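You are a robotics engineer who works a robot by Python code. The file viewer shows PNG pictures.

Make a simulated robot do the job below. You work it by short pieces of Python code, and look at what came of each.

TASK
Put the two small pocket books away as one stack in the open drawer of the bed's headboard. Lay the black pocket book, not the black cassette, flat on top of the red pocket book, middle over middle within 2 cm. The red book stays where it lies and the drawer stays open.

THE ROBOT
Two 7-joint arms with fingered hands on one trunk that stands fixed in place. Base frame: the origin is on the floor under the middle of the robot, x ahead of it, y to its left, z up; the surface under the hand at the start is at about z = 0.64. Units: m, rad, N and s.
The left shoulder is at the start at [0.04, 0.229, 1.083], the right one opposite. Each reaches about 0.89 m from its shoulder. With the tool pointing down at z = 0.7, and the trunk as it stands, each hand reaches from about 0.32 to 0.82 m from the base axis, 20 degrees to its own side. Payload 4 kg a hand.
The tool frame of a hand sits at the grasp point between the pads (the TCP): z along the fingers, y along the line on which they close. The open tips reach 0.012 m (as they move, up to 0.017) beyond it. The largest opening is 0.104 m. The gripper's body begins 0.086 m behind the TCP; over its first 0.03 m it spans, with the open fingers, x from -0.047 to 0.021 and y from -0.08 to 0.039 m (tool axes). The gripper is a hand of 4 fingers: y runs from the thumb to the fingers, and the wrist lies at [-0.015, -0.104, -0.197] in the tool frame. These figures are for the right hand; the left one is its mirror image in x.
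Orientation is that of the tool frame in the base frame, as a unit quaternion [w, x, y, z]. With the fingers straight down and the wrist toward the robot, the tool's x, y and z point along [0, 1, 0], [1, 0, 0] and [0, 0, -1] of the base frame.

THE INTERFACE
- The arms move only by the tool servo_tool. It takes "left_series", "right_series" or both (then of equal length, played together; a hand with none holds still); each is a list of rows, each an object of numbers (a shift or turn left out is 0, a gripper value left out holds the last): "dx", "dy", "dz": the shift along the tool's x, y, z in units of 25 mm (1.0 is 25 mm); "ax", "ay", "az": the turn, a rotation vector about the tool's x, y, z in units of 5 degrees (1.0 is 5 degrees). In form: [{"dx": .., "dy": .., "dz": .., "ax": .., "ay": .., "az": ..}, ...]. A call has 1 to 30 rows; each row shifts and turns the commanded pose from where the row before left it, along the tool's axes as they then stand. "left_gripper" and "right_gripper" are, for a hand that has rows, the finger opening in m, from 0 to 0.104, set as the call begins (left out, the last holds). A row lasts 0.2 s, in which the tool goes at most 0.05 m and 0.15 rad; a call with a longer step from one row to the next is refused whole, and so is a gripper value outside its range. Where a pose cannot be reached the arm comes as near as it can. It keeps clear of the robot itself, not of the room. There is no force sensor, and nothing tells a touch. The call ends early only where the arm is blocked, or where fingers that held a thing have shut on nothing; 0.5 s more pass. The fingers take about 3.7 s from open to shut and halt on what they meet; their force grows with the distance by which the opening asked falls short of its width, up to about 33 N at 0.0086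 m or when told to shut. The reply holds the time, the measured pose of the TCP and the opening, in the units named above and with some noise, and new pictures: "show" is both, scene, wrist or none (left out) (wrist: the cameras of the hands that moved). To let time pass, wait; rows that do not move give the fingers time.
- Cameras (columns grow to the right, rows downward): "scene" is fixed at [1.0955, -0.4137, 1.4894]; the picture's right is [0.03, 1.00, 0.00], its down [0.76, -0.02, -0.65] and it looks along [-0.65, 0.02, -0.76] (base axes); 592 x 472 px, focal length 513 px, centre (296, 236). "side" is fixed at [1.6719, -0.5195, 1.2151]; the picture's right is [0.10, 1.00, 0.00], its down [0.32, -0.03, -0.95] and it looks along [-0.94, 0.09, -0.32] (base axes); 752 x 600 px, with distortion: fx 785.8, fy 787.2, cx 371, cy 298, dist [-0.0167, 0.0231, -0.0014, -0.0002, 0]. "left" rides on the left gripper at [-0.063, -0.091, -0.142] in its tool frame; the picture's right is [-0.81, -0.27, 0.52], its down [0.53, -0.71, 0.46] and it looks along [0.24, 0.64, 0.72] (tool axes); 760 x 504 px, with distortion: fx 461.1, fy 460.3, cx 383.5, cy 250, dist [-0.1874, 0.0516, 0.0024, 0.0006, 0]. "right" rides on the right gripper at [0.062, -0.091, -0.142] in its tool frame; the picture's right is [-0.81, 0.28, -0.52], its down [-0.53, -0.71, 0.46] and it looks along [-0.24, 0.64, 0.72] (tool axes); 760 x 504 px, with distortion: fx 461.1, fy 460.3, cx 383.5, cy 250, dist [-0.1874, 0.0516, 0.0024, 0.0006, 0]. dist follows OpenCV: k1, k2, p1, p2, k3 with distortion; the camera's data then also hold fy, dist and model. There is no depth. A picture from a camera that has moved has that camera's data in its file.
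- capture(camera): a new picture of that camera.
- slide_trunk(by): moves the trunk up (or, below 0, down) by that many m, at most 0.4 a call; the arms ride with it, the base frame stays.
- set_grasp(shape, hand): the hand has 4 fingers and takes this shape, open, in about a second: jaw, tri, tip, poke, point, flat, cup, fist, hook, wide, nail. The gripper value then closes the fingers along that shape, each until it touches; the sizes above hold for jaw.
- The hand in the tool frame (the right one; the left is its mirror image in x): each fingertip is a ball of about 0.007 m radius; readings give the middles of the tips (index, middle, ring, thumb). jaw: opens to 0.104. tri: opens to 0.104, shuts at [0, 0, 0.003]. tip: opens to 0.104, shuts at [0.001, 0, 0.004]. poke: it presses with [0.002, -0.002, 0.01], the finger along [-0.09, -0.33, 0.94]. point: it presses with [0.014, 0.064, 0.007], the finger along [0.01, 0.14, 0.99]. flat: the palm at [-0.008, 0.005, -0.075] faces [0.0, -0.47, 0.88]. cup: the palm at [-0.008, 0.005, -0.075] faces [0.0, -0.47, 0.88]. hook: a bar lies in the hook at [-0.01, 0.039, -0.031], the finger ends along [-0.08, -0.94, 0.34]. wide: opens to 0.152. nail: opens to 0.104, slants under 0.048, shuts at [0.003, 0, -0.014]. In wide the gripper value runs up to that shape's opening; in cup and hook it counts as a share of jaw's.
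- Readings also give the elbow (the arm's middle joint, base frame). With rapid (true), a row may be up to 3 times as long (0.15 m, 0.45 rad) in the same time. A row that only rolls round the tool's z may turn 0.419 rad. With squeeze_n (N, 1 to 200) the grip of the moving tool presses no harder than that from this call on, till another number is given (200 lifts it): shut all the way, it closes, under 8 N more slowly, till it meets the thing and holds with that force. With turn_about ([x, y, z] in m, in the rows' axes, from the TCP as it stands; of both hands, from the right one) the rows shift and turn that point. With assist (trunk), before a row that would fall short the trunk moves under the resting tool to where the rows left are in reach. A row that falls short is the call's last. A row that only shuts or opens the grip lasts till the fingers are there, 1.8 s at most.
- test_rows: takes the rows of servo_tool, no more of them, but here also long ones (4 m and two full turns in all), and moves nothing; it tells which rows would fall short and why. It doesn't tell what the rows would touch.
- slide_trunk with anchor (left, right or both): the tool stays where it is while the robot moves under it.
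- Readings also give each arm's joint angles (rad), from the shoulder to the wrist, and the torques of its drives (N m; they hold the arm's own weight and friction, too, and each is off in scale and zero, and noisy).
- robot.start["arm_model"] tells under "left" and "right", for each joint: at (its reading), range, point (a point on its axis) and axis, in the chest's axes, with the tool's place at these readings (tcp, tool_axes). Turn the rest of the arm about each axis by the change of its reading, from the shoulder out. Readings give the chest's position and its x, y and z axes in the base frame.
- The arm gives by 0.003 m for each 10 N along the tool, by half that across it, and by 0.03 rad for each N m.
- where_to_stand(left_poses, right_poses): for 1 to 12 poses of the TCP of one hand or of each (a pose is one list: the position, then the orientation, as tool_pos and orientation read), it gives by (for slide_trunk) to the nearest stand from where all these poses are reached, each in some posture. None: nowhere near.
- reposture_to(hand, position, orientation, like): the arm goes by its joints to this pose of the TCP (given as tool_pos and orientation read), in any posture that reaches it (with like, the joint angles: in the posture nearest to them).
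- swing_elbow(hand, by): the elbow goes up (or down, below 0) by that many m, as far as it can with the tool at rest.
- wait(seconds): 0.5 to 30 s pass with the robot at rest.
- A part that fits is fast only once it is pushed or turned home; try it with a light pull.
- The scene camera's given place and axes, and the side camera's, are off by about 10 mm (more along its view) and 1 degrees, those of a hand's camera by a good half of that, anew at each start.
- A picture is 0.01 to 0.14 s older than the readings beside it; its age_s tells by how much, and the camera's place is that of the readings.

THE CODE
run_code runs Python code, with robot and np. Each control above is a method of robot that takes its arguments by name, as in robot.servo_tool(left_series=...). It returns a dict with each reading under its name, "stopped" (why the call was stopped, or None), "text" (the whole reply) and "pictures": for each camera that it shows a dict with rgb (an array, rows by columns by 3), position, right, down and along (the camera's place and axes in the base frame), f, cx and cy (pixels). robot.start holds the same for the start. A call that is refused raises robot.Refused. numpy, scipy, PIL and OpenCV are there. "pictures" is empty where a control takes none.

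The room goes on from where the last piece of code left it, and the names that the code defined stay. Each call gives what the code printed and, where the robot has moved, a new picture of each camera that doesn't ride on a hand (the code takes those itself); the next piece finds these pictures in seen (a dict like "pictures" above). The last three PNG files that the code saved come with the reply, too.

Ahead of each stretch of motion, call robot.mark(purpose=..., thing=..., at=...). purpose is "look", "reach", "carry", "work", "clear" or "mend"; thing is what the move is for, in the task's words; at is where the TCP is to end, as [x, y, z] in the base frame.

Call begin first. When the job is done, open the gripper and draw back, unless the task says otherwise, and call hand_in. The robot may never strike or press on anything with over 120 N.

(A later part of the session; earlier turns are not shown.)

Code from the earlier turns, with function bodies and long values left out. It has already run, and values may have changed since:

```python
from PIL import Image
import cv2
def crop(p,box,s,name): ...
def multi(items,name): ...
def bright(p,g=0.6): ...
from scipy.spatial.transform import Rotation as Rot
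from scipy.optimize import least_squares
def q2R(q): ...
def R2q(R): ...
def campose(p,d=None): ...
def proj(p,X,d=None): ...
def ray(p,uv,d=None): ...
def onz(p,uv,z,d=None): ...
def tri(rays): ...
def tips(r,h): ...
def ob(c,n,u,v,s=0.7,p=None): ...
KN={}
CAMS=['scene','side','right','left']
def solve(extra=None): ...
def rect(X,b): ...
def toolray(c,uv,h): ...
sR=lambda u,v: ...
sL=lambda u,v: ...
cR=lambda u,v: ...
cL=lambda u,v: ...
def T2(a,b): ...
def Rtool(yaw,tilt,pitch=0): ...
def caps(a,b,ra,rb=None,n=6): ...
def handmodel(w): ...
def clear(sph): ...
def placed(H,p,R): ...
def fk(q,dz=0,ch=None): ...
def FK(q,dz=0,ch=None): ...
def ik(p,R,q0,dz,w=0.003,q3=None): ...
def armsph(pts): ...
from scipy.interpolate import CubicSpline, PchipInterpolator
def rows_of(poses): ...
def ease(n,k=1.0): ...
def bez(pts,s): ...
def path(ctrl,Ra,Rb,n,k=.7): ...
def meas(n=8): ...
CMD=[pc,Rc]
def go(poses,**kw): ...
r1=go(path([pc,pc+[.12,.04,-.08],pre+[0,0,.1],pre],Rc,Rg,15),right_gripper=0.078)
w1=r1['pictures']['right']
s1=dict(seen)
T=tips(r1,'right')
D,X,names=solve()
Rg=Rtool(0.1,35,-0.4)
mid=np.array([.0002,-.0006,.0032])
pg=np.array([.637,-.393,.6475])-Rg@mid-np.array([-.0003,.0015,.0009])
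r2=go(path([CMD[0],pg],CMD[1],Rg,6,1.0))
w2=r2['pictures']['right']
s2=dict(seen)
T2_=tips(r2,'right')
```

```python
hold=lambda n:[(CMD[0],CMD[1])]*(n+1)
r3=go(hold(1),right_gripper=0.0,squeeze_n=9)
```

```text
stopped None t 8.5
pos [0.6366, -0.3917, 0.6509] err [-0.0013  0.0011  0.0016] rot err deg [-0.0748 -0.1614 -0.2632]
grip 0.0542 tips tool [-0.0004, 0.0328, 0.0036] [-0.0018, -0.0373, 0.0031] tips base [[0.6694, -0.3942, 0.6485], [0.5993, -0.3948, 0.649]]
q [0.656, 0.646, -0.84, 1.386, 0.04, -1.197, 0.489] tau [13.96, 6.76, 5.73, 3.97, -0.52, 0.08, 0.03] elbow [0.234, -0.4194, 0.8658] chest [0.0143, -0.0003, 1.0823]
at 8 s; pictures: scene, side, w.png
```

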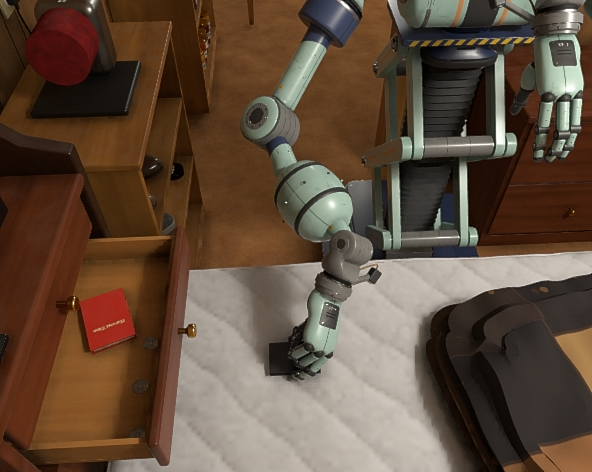

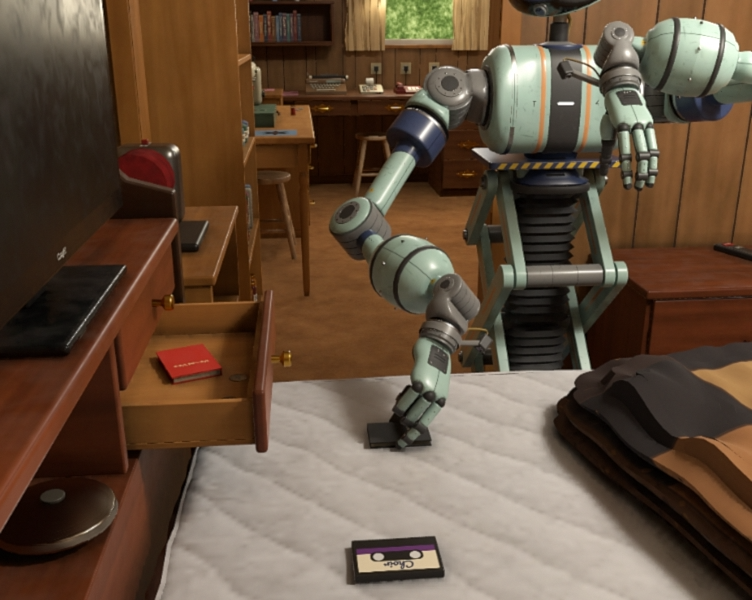

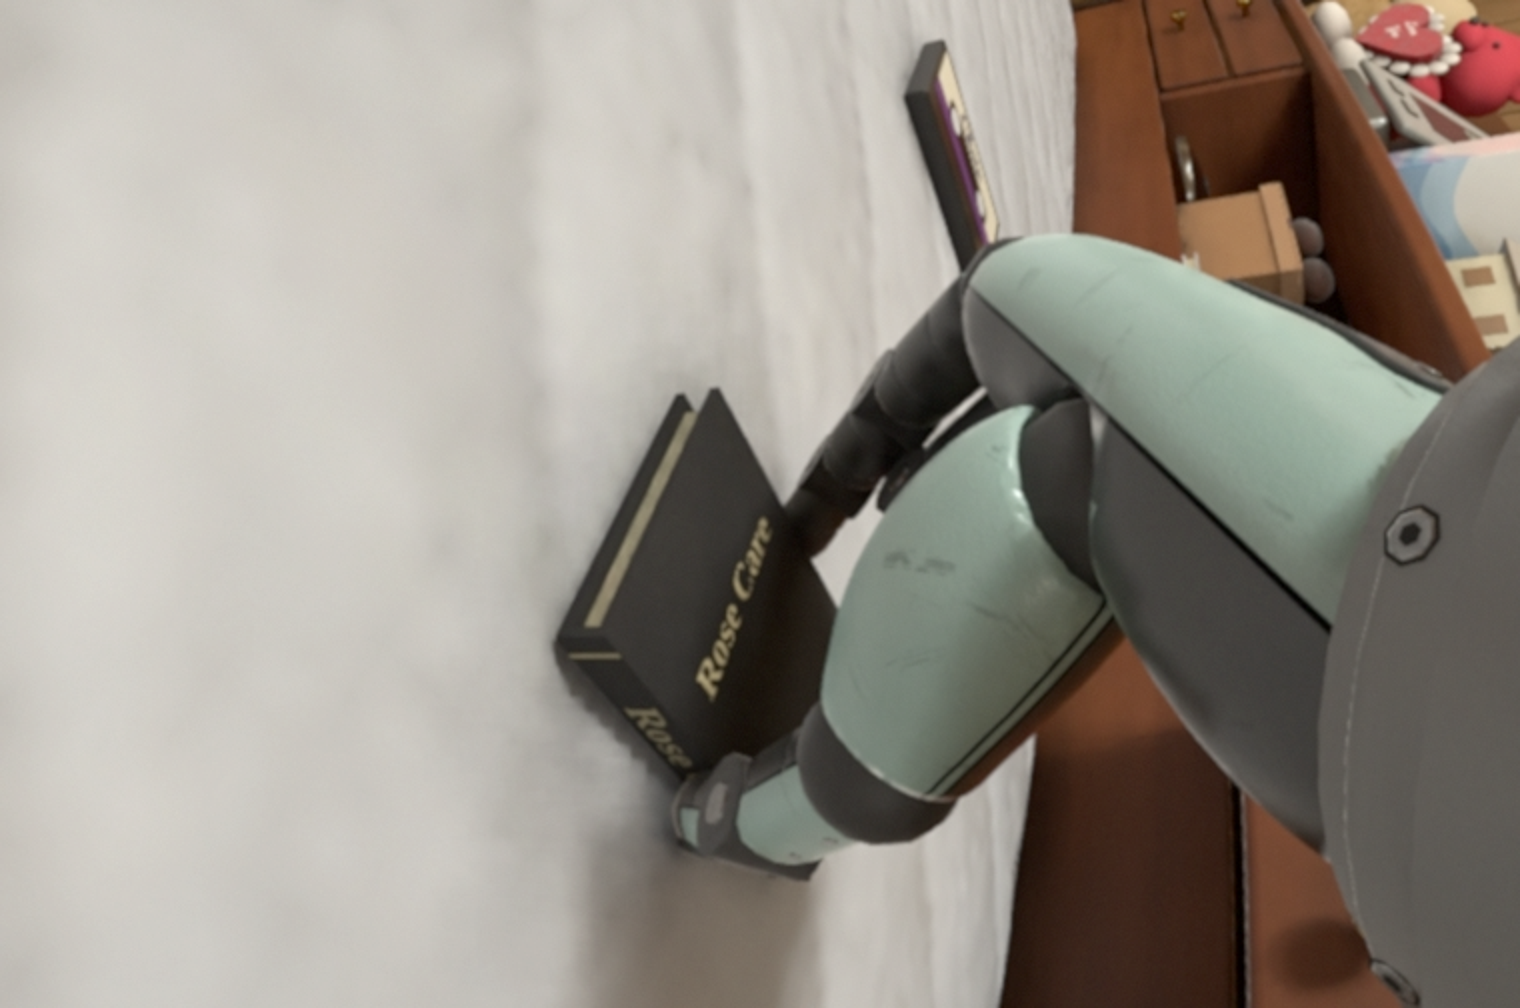

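```python
robot.mark(purpose="carry",thing="black pocket book",at=[0.613,-0.695,0.779])
pg_cmd=CMD[0].copy()
r4=go(path([CMD[0],CMD[0]+[0,0,.05]],CMD[1],CMD[1],6,1.0))
```

```text
stopped None t 10.0
pos [0.6361, -0.3921, 0.6989] err [-0.0018  0.0007 -0.0004] rot err deg [-0.0748 -0.1614 -0.2632]
grip 0.0545 tips tool [0.0013, 0.0329, 0.0047] [-0.0007, -0.0369, 0.0034] tips base [[0.669, -0.3938, 0.6946], [0.5992, -0.3945, 0.6962]]
q [0.689, 0.689, -0.805, 1.497, 0.098, -1.297, 0.433] tau [16.16, 6.54, 7.2, 4.11, -0.79, 0.2, -0.04] elbow [0.2333, -0.4328, 0.8792] chest [0.0147, -0.0005, 1.0823]
at 10 s; pictures: scene, side, w.png
```

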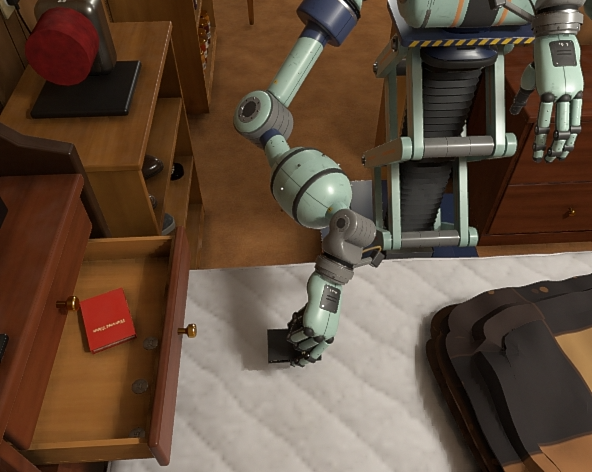

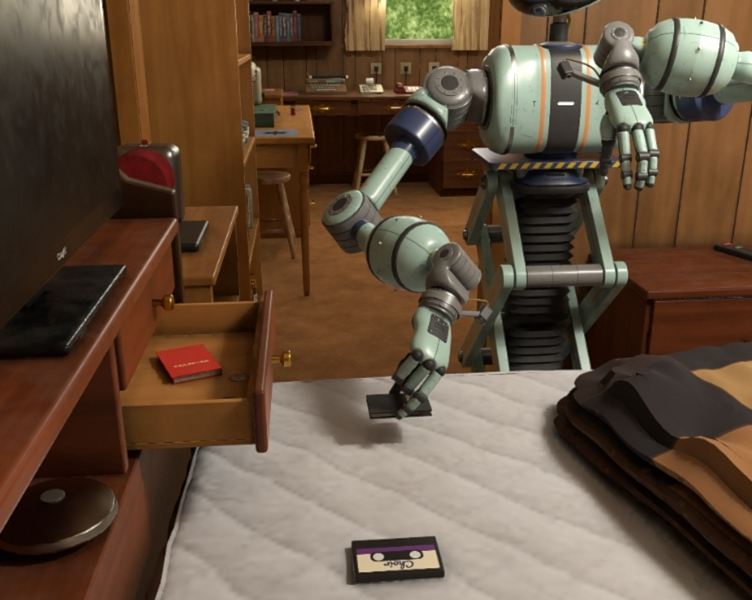

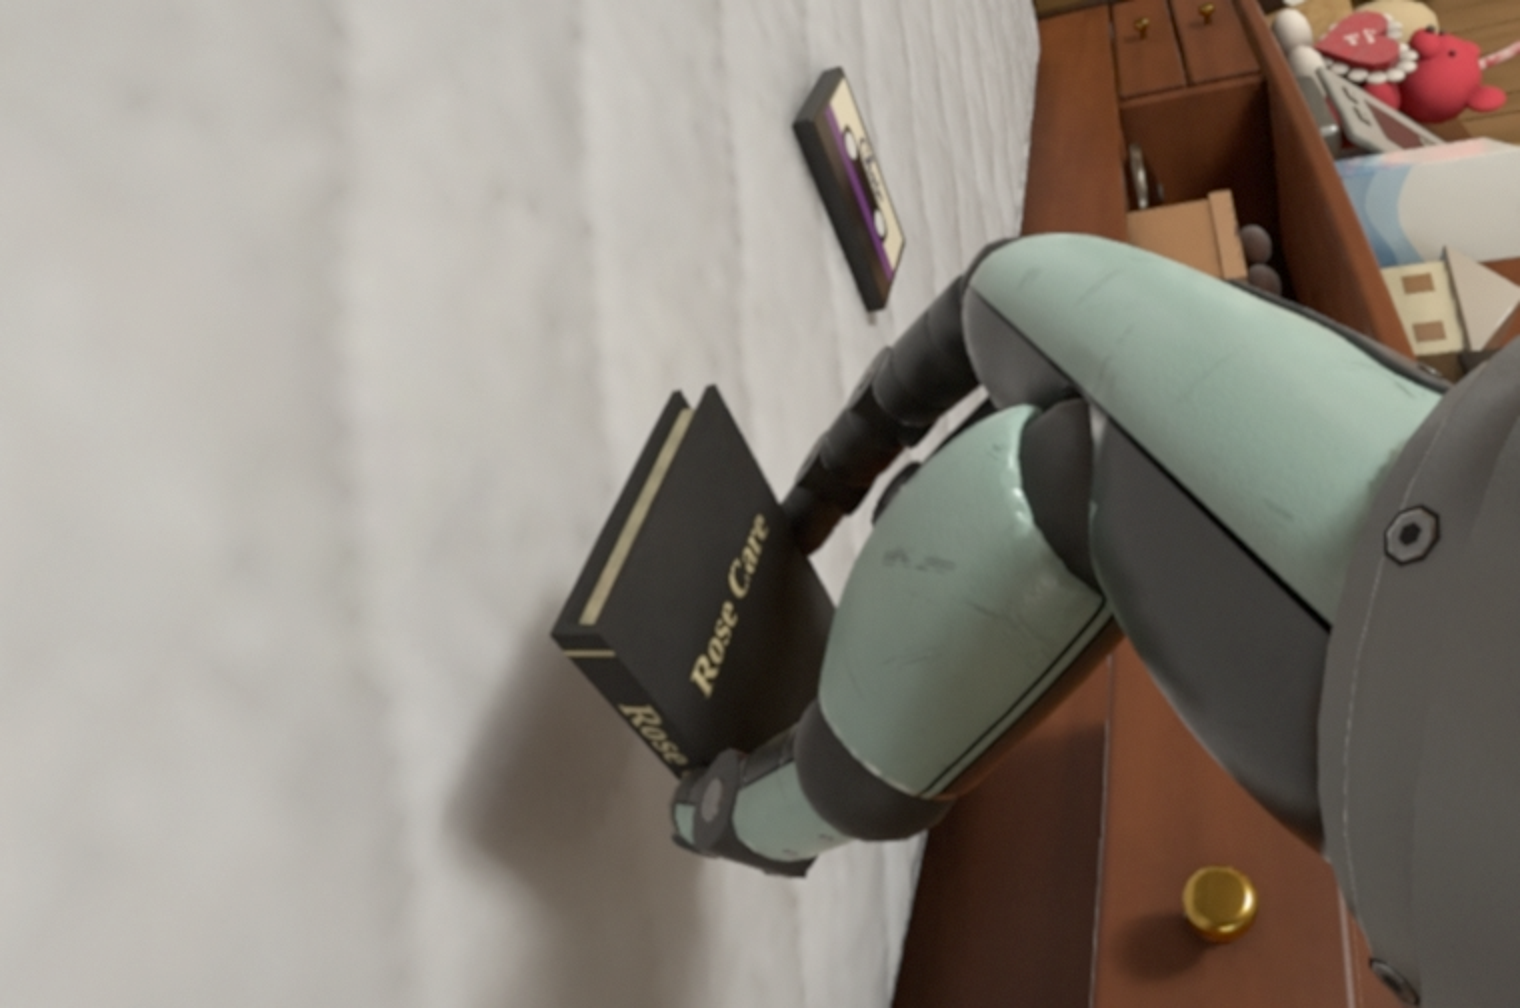

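```python
p4=np.array(r4['right_tool_pos']);R4=q2R(r4['right_orientation'])
bc=p4+np.array([-.0005,-.0005,-.007])
g=np.array([[x,y,0] for x in np.linspace(-.026,.026,9) for y in np.linspace(-.041,.041,13)])+bc
H=handmodel(.06);H['book']=np.c_[(g-p4)@R4,np.full(len(g),.006)]
bct=R4.T@(bc-p4)
Rp=Rtool(22,35,-0.7)
pf=np.array([.6125,-.6955,.7735])-Rp@bct
print(pf)
def spl(W,n,k=.7):
    W=np.array(W,float);d=np.r_[0,np.cumsum(np.linalg.norm(np.diff(W[:,:3],axis=0),axis=1))];d/=d[-1]
    f=PchipInterpolator(d,W)
    return [(v[:3],Rtool(*v[3:])) for v in f(ease(n,k))]
W=[list(CMD[0])+[.1,35,-.4],[.628,-.415,.79,3,35,-.4],[.612,-.48,.857,10,35,-.5],[.598,-.57,.872,17,35,-.6],[.597,-.635,.861,19,35,-.7],[.602,-.672,.838,20,35,-.7],[.608,-.688,.806,22,35,-.7]]
pp=spl(W,24,.85)
q=np.array(r4['right_joint angles'])
for p,R in pp+[(pf+[0,.002,.012],Rp),(pf,Rp)]:
    q,e=ik(p,R,q,0,3e-3);pts=FK(q)[2]
    print(p.round(3),clear(placed(H,p,R))[:2],clear(armsph(pts))[0],pts[3].round(2))
print(robot.test_rows(right_series=rows_of(pp+[(pf,Rp)]))['text'])
```

```text
[ 0.6128 -0.6949  0.7805]
[ 0.638 -0.393  0.699] [(0.1299, 'book', 'knob1'), (0.1408, 'ring', 'knob1')] (0.1505, 'fore', 'front') [ 0.23 -0.43  0.88]
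[ 0.638 -0.393  0.704] [(0.127, 'book', 'knob1'), (0.1395, 'book', 'front')] (0.1503, 'fore', 'front') [ 0.23 -0.43  0.88]
[ 0.637 -0.394  0.713] [(0.1219, 'book', 'knob1'), (0.1365, 'book', 'front')] (0.15, 'fore', 'front') [ 0.23 -0.44  0.88]
[ 0.636 -0.395  0.724] [(0.1151, 'book', 'knob1'), (0.1325, 'book', 'front')] (0.1495, 'fore', 'front') [ 0.23 -0.44  0.89]
[ 0.635 -0.398  0.739] [(0.1071, 'book', 'knob1'), (0.1278, 'book', 'front')] (0.1488, 'fore', 'front') [ 0.23 -0.45  0.89]
[ 0.633 -0.402  0.755] [(0.0984, 'book', 'knob1'), (0.1229, 'book', 'front')] (0.1483, 'fore', 'front') [ 0.23 -0.45  0.9 ]
[ 0.631 -0.408  0.772] [(0.0903, 'book', 'knob1'), (0.1168, 'book', 'front')] (0.1481, 'fore', 'front') [ 0.23 -0.46  0.91]
[ 0.628 -0.415  0.79 ] [(0.0832, 'book', 'knob1'), (0.1093, 'book', 'front')] (0.1487, 'fore', 'front') [ 0.23 -0.47  0.92]
[ 0.625 -0.425  0.808] [(0.0736, 'book', 'knob1'), (0.0986, 'book', 'front')] (0.1502, 'fore', 'front') [ 0.22 -0.48  0.92]
[ 0.621 -0.44   0.828] [(0.0638, 'book', 'knob1'), (0.0826, 'book', 'front')] (0.1531, 'fore', 'front') [ 0.21 -0.49  0.94]
[ 0.616 -0.459  0.846] [(0.058, 'book', 'knob1'), (0.0644, 'book', 'front')] (0.1579, 'fore', 'front') [ 0.2  -0.51  0.95]
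[ 0.612 -0.48   0.857] [(0.0484, 'book', 'front'), (0.0555, 'book', 'knob1')] (0.1617, 'fore', 'front') [ 0.19 -0.52  0.96]
[ 0.608 -0.502  0.863] [(0.0346, 'book', 'front'), (0.0556, 'book', 'knob1')] (0.1633, 'fore', 'front') [ 0.17 -0.53  0.97]
[ 0.603 -0.527  0.868] [(0.0312, 'book', 'front'), (0.0483, 'thumb', 'front')] (0.1554, 'elbow', 'mach') [ 0.16 -0.54  0.99]
[ 0.599 -0.553  0.871] [(0.0343, 'book', 'front'), (0.0392, 'thumb', 'front')] (0.1419, 'fore', 'post') [ 0.14 -0.55  1.  ]
[ 0.598 -0.577  0.872] [(0.0348, 'book', 'front'), (0.0386, 'index', 'front')] (0.1251, 'fore', 'post') [ 0.14 -0.55  1.  ]
[ 0.597 -0.601  0.869] [(0.0321, 'book', 'front'), (0.0355, 'index', 'front')] (0.1094, 'fore', 'post') [ 0.13 -0.55  1.01]
[ 0.597 -0.623  0.864] [(0.0274, 'book', 'front'), (0.0356, 'index', 'front')] (0.0951, 'fore', 'post') [ 0.13 -0.55  1.01]
[ 0.597 -0.642  0.859] [(0.0219, 'book', 'front'), (0.0233, 'book', 'knob')] (0.0825, 'fore', 'post') [ 0.13 -0.55  1.01]
[ 0.599 -0.659  0.849] [(0.0149, 'book', 'knob'), (0.019, 'book', 'upper')] (0.0704, 'fore', 'post') [ 0.14 -0.55  1.  ]
[ 0.602 -0.671  0.839] [(0.0067, 'book', 'upper'), (0.0222, 'book', 'knob')] (0.0612, 'fore', 'post') [ 0.14 -0.55  1.  ]
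[ 0.604 -0.679  0.828] [(0.0058, 'book', 'upper'), (0.02, 'ring', 'knob')] (0.0534, 'fore', 'post') [ 0.14 -0.55  0.99]
[ 0.606 -0.684  0.818] [(0.0146, 'book', 'upper'), (0.0151, 'ring', 'knob')] (0.0462, 'fore', 'post') [ 0.15 -0.54  0.99]
[ 0.607 -0.687  0.811] [(0.0124, 'ring', 'knob'), (0.0225, 'book', 'upper')] (0.0419, 'fore', 'post') [ 0.15 -0.54  0.99]
[ 0.608 -0.688  0.806] [(0.012, 'ring', 'knob'), (0.0271, 'book', 'upper')] (0.0398, 'fore', 'post') [ 0.15 -0.54  0.98]
[ 0.613 -0.693  0.793] [(0.0136, 'ring', 'knob'), (0.03, 'palm', 'knob')] (0.035, 'fore', 'post') [ 0.16 -0.54  0.98]
[ 0.613 -0.695  0.781] [(0.018, 'ring', 'knob'), (0.0248, 'cam', 'front')] (0.033, 'fore', 'post') [ 0.16 -0.53  0.97]
every row is in reach
right fingertips at the last pose, as now bent (base frame): [[0.643, -0.683, 0.778], [0.599, -0.671, 0.835], [0.601, -0.68, 0.849], [0.578, -0.711, 0.779]]
at 10 s; pictures: scene, side
```

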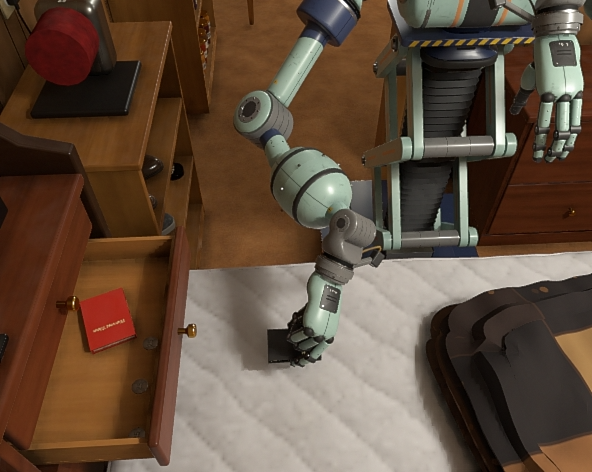

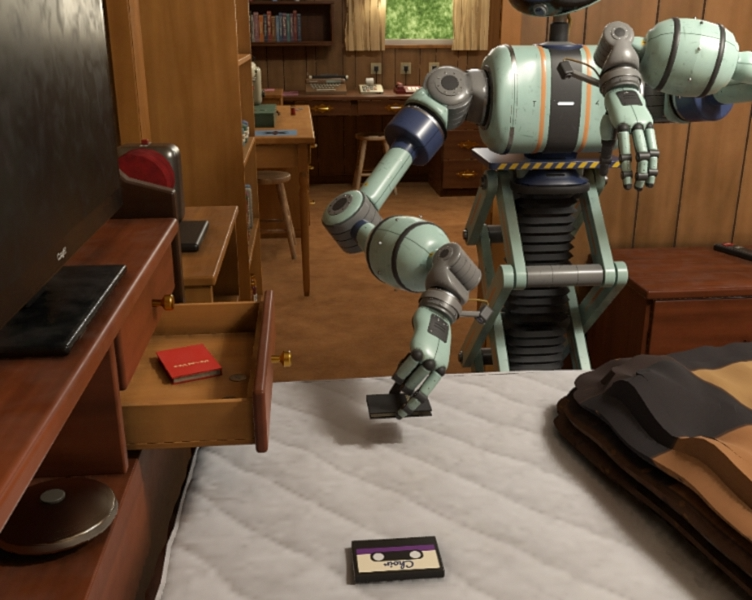

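```python
W=[list(CMD[0])+[.1,35,-.4],[.628,-.42,.79,3,35,-.4],[.612,-.485,.855,10,35,-.5],[.598,-.57,.871,17,35,-.6],[.596,-.642,.858,20,35,-.7]]
pp=spl(W,17,.85)
print(min(clear(placed(H,p,R))[0] for p,R in pp))
r5=go(pp)
s5={c:robot.capture(camera=c)['pictures'][c] for c in ['scene','side']}
def overlay(p,c,r,box,s):
    im=np.array(Image.fromarray(bright(p,.7)['rgb']).crop(box).resize(((box[2]-box[0])*s,(box[3]-box[1])*s),Image.BICUBIC))
    pt=np.array(r['right_tool_pos']);R=q2R(r['right_orientation'])
    cs=(np.array([[x,y,.005] for x,y in [(-.03,-.045),(-.03,.045),(.03,.045),(.03,-.045)]])+bc-p4)@R4@R.T+pt
    for u in (proj(p,np.r_[cs,tips(r,'right')[[0,3]]],D[c])-box[:2])*s: cv2.circle(im,(int(u[0]),int(u[1])),3,(0,255,255),-1)
    return {'rgb':im},(0,0,im.shape[1],im.shape[0]),1
multi([overlay(s5['scene'],'scene',r5,(40,150,210,370),5),overlay(s5['side'],'side',r5,(130,160,320,400),5)],'a.png')
```

```text
(0.0213, 'book', 'front')
stopped None t 14.3
pos [0.5945, -0.6409, 0.8582] err [-0.0015  0.0011  0.0002] rot err deg [ 0.1241 -0.047  -0.1982]
grip 0.0546 tips tool [0.0013, 0.0329, 0.0047] [-0.0007, -0.0369, 0.0034] tips base [[0.6261, -0.6313, 0.8541], [0.5607, -0.6558, 0.8553]]
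q [0.668, 1.276, -0.545, 1.417, 1.012, -0.841, -0.443] tau [11.15, 14.34, 8.88, 2.2, -0.39, 0.84, -0.03] elbow [0.132, -0.555, 1.0088] chest [0.0146, -0.0006, 1.0822]
at 14 s; pictures: scene, side, w.png, a.png
```

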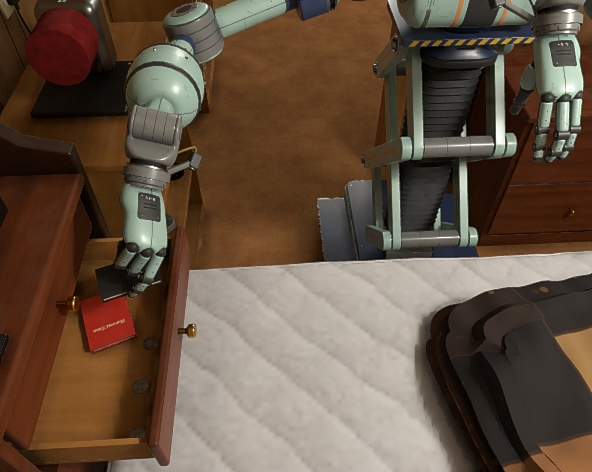

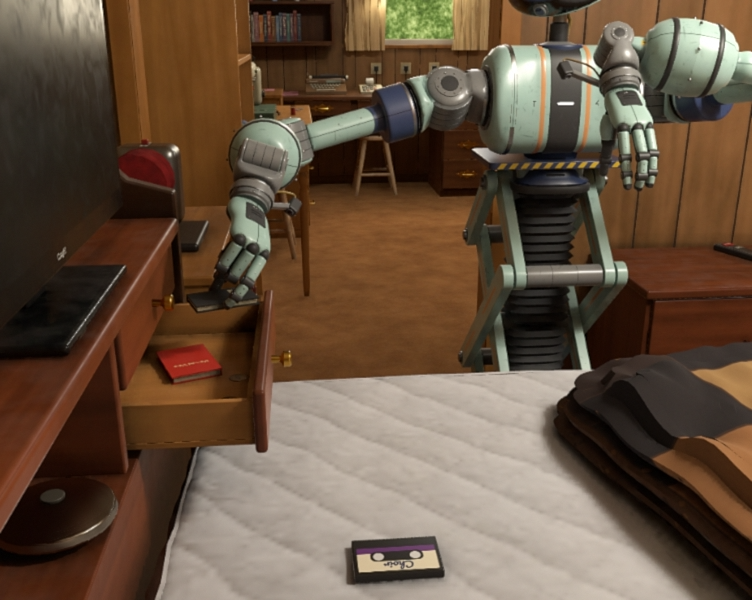

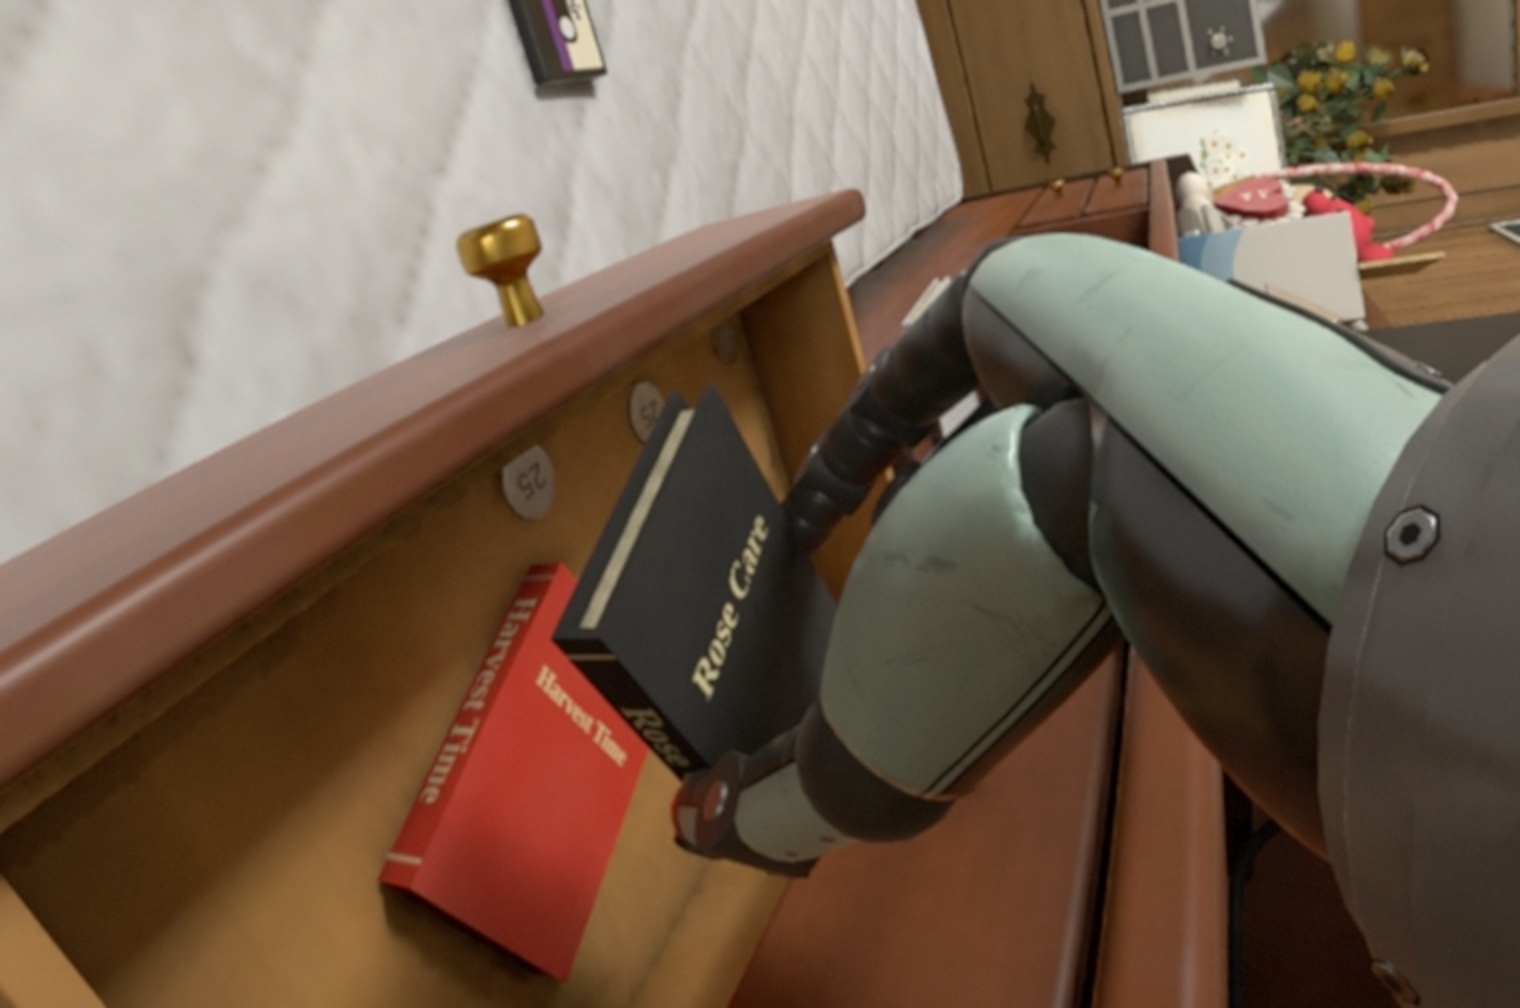

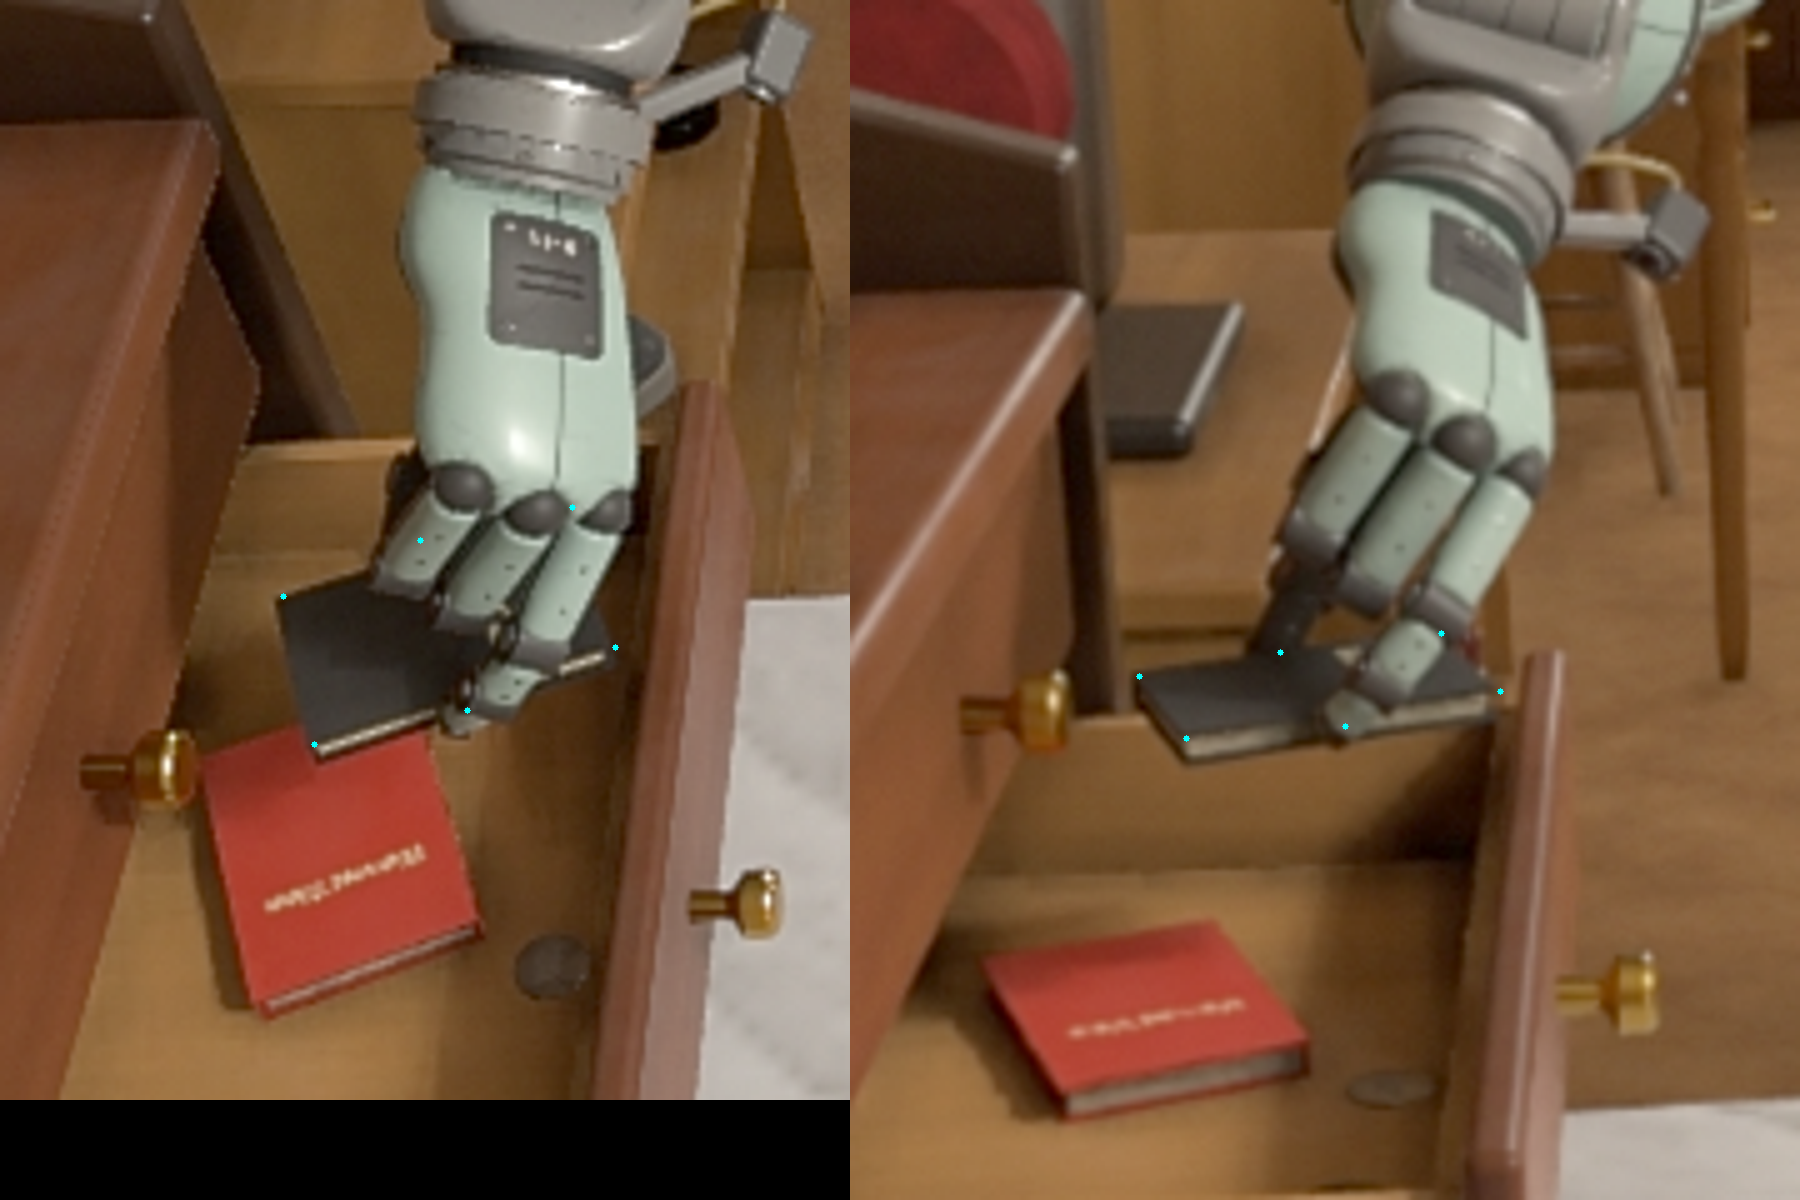

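```python
w5=r5['pictures']['right']
for n in ['rA','rB','rC','rC_','k1','coin']: print(n,(2*proj(w5,X[n],D['right'])[0]).round(1))
for n,u,v in [('rA',566,981),('rB',409,889),('rC',562,563),('rC_',531,565),('k1',499,246),('coin',529,482)]: ob('right',n,u/2,v/2,1.2,w5)
D,X,names=solve();rect(X,'r');print(X['k2'],X['u1'],X['f1'])
rc=np.mean([X['r'+k] for k in 'ABCD'],0)
pf=rc+[0,0,.005]-Rp@bct-np.array([-.001,.0,0])
print(pf)
W=[list(CMD[0])+[20,35,-.7],[.596,-.662,.835,21,35,-.7],[.602,-.680,.810,22,35,-.7],list(pf+[-.002,.002,.010])+[22,35,-.7]]
pp=spl(W,10,.7)
for p,R in pp: print(p.round(3),clear(placed(H,p,R))[:3])
```

```text
rA [567.4 979.9]
rB [409.7 884.5]
rC [562.3 561.4]
rC_ [534.2 563.8]
k1 [502.6 240.9]
coin [532.5 475.9]
res right right3 [  1.5432 -18.9534]
res side i1 [ 0.4145 -2.1057]
r centre [ 0.6124 -0.6969  0.768 ] AB 0.07027395807962891 112.60766656859728 AD 0.10047143093380581 21.9364157236443
[ 0.6524 -0.7088  0.8702] [ 0.4652 -0.734   0.8308] [ 0.4673 -0.5832  0.8211]
[ 0.6137 -0.6963  0.78  ]
[ 0.596 -0.642  0.858] [(0.0213, 'book', 'front'), (0.024, 'book', 'knob'), (0.0359, 'book', 'upper')]
[ 0.596 -0.645  0.855] [(0.0187, 'book', 'front'), (0.0225, 'book', 'knob'), (0.0329, 'book', 'upper')]
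[ 0.596 -0.65   0.849] [(0.0155, 'book', 'front'), (0.0216, 'book', 'knob'), (0.0279, 'book', 'upper')]
[ 0.596 -0.656  0.842] [(0.0146, 'book', 'front'), (0.0215, 'book', 'upper'), (0.0227, 'book', 'inner')]
[ 0.596 -0.663  0.834] [(0.0153, 'book', 'upper'), (0.0171, 'book', 'inner'), (0.0183, 'book', 'front')]
[ 0.598 -0.67   0.824] [(0.0142, 'book', 'upper'), (0.0156, 'book', 'inner'), (0.025, 'book', 'front')]
[ 0.6   -0.677  0.815] [(0.0194, 'book', 'upper'), (0.0196, 'book', 'inner'), (0.0236, 'ring', 'knob')]
[ 0.603 -0.683  0.806] [(0.0176, 'ring', 'knob'), (0.0257, 'book', 'inner'), (0.0271, 'book', 'upper')]
[ 0.607 -0.688  0.799] [(0.0148, 'ring', 'knob'), (0.0309, 'book', 'inner'), (0.0344, 'book', 'upper')]
[ 0.61  -0.692  0.793] [(0.0142, 'ring', 'knob'), (0.0321, 'palm', 'knob'), (0.0328, 'ring', 'upper')]
[ 0.612 -0.694  0.79 ] [(0.0137, 'ring', 'knob'), (0.0292, 'palm', 'knob'), (0.0305, 'ring', 'upper')]
at 14 s; pictures: none, as the robot has not moved
```

```python
pf[2]=0.7797
W=[list(CMD[0])+[20,35,-.7],[.596,-.662,.835,21,35,-.7],[.602,-.680,.810,22,35,-.7],list(pf+[-.002,.002,.010])+[22,35,-.7],list(pf)+[22,35,-.7]]
pp=spl(W,16,.95)
print(min(clear(placed(H,p,R))[0] for p,R in pp))
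r6=go(pp)
s6={c:robot.capture(camera=c)['pictures'][c] for c in ['scene','side']}
multi([overlay(s6['scene'],'scene',r6,(40,150,210,370),5),overlay(s6['side'],'side',r6,(130,160,320,400),5)],'a.png')
```

```text
(0.0135, 'ring', 'knob')
stopped None t 17.8
pos [0.6125, -0.6964, 0.7774] err [-0.0012 -0.0001 -0.0023] rot err deg [0.1549 0.0241 0.1867]
grip 0.0546 tips tool [0.0013, 0.0329, 0.0047] [-0.0007, -0.0369, 0.0034] tips base [[0.6436, -0.6855, 0.7732], [0.5793, -0.7127, 0.7745]]
q [0.7, 1.112, -0.55, 1.021, 1.201, -0.677, -0.88] tau [13.06, 13.96, 7.57, 3.33, 0.0, 0.83, -0.06] elbow [0.1655, -0.5332, 0.9707] chest [0.0147, -0.0006, 1.0822]
at 18 s; pictures: scene, side, w.png, a.png
```

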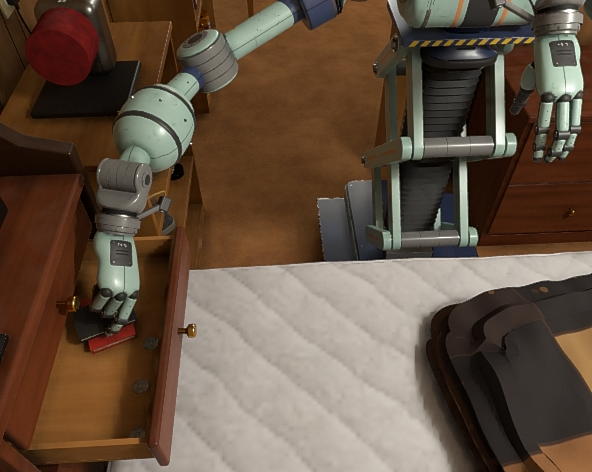

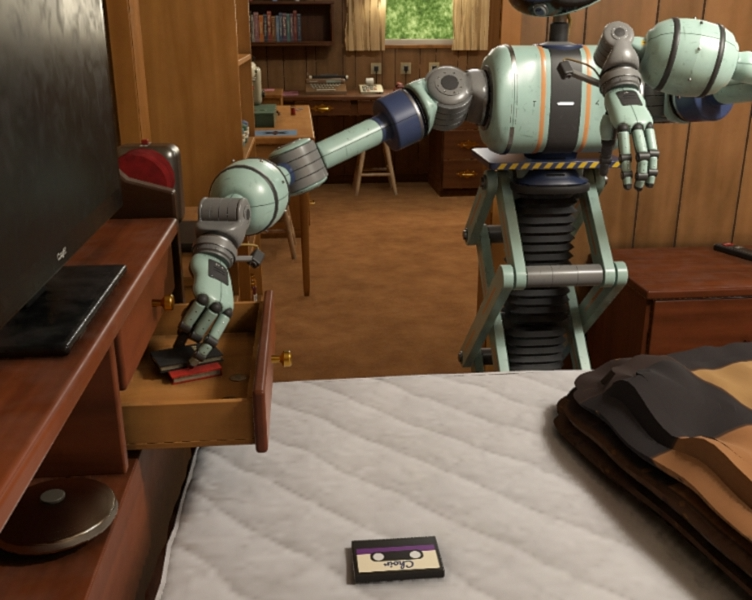

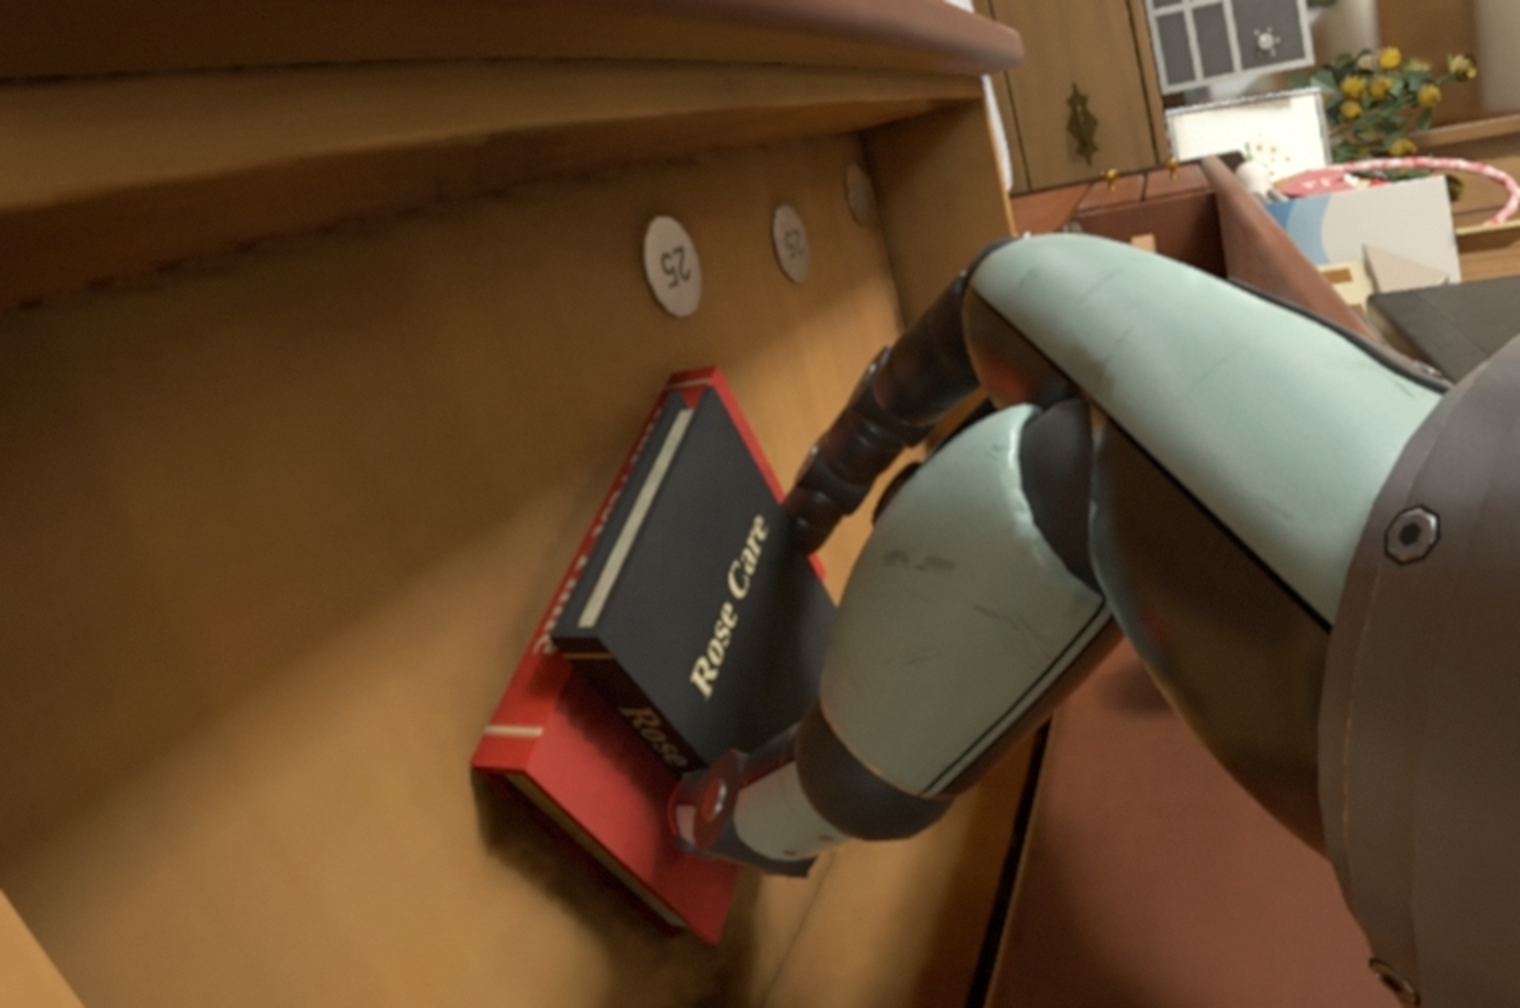

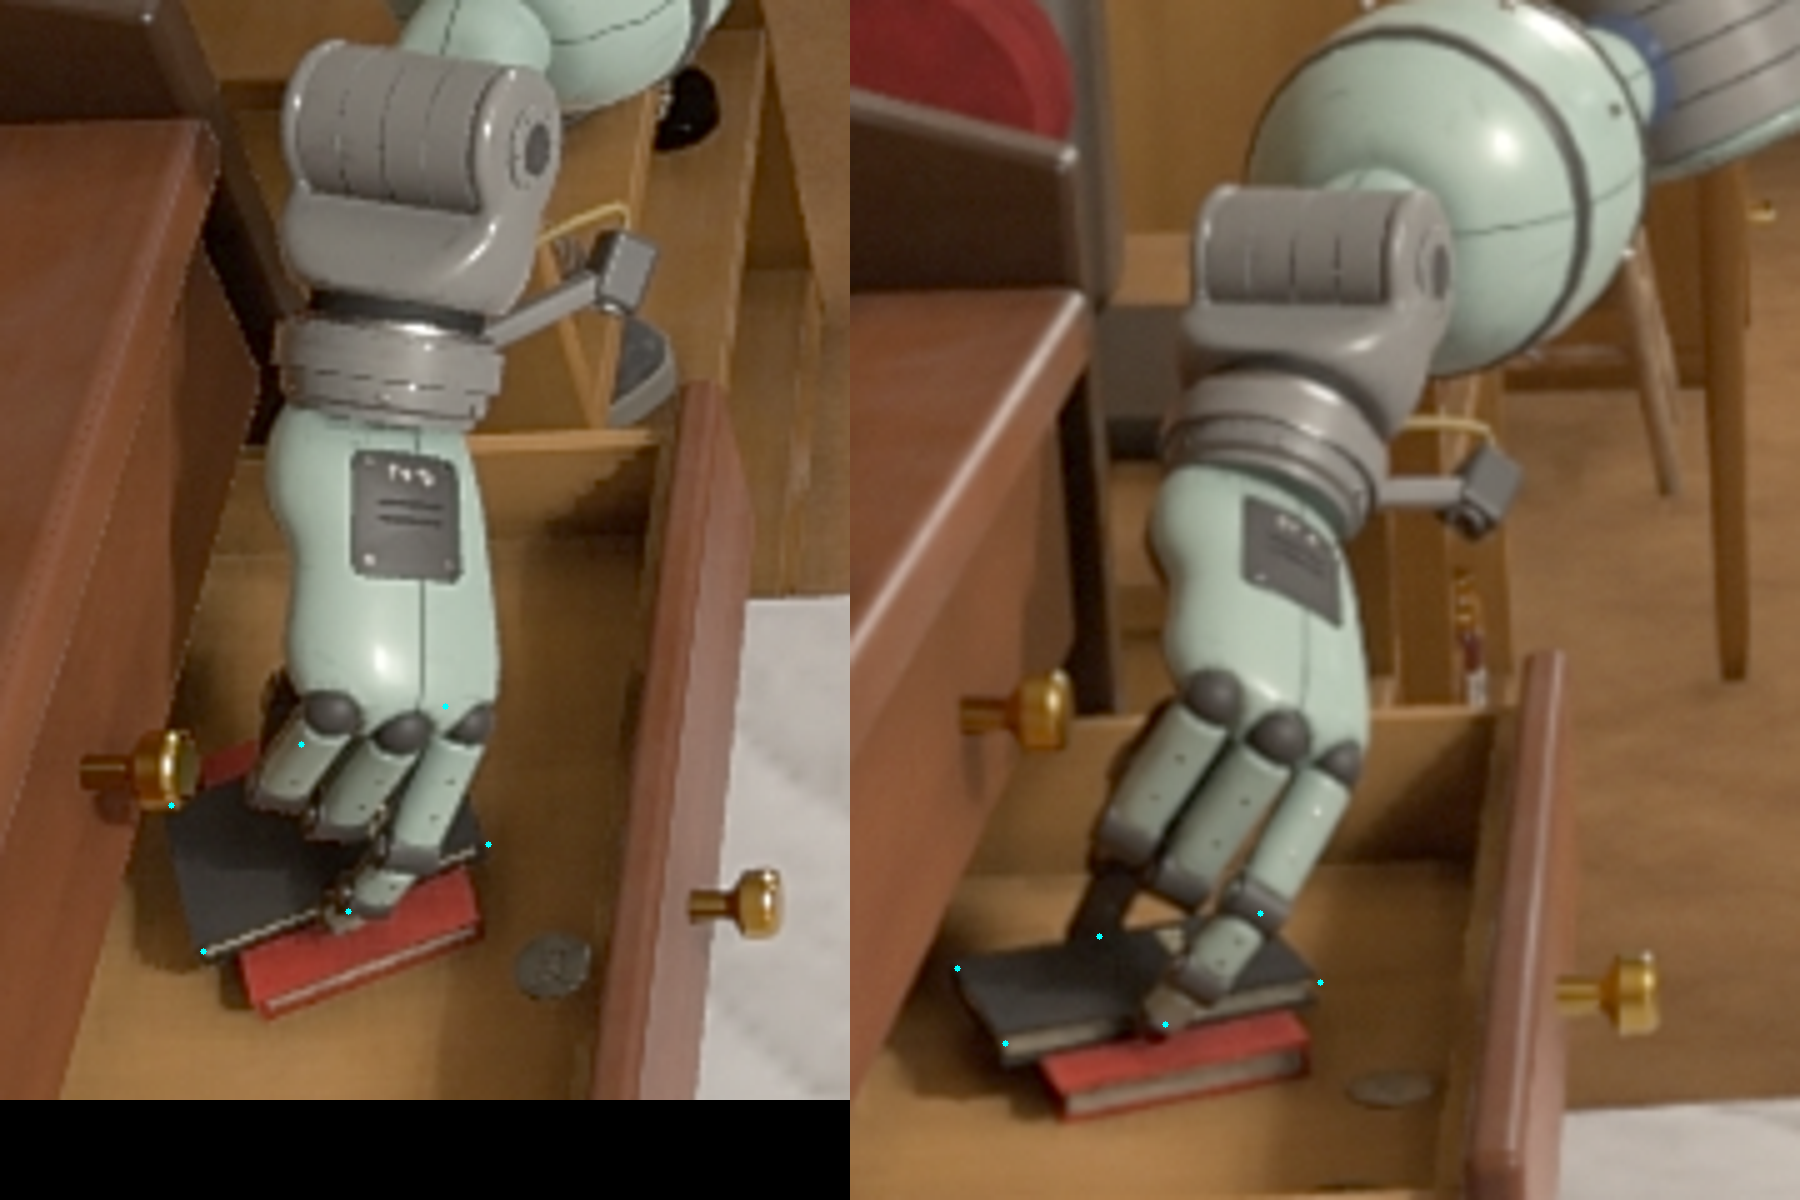

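```python
w6=robot.capture(camera='right')['pictures']['right']
multi([(bright(w6),(225,170,425,480),5)],'a.png')
for n in ['rA','rB','rC','rC_','coin']: print(n,(2*proj(w6,X[n],D['right'])[0]).round(1))
def pnp(p,c,obj,uv,c0,yaw0,free=False):
    obj=np.array(obj,float);uv=np.array(uv,float)
    def f(x):
        R=Rot.from_euler('xyz',x[3:],degrees=True).as_matrix()
        return np.r_[(proj(p,obj@R.T+x[:3],D[c])-uv).ravel(),x[3:5]*(0.05 if free else 3)]
    s=least_squares(f,np.r_[c0,0,0,yaw0]);return s.x,np.abs(s.fun[:-2]).max()
red=[[-.05,-.035,0],[-.05,.035,0],[.05,.035,0],[.05,.035,-.012],[-.05,.035,-.012]]
ruv=np.array([[716,946],[524,771],[716,364],[671,374],[471,766]])/2
blk=[[-.03,.045,.01],[-.03,.045,0],[.03,.045,.01],[.03,.045,0]]
buv=np.array([[598,637],[550,636],[712,384],[676,391]])/2
for fr in [False,True]:
    print(pnp(w6,'right',red,ruv,rc,22,fr),pnp(w6,'right',blk,buv,rc,22,fr))
```

```text
rA [717.7 947.7]
rB [525.7 775.8]
rC [719.3 369.6]
rC_ [675.5 378.1]
coin [673.7 270.1]
(array([ 0.6122, -0.6959,  0.768 ,  0.0258,  0.0655, 22.2701]), np.float64(1.10308196237105)) (array([ 0.6121, -0.697 ,  0.7692, -0.0349, -0.1721, 22.8786]), np.float64(2.080301528610164))
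(array([ 0.612 , -0.6958,  0.768 ,  0.1446,  0.1783, 22.2211]), np.float64(1.0579224431708667)) (array([ 0.6196, -0.6984,  0.7664, -1.897 , -2.9572, 25.4924]), np.float64(1.1779133228106957))
at 18 s; pictures: a.png
```

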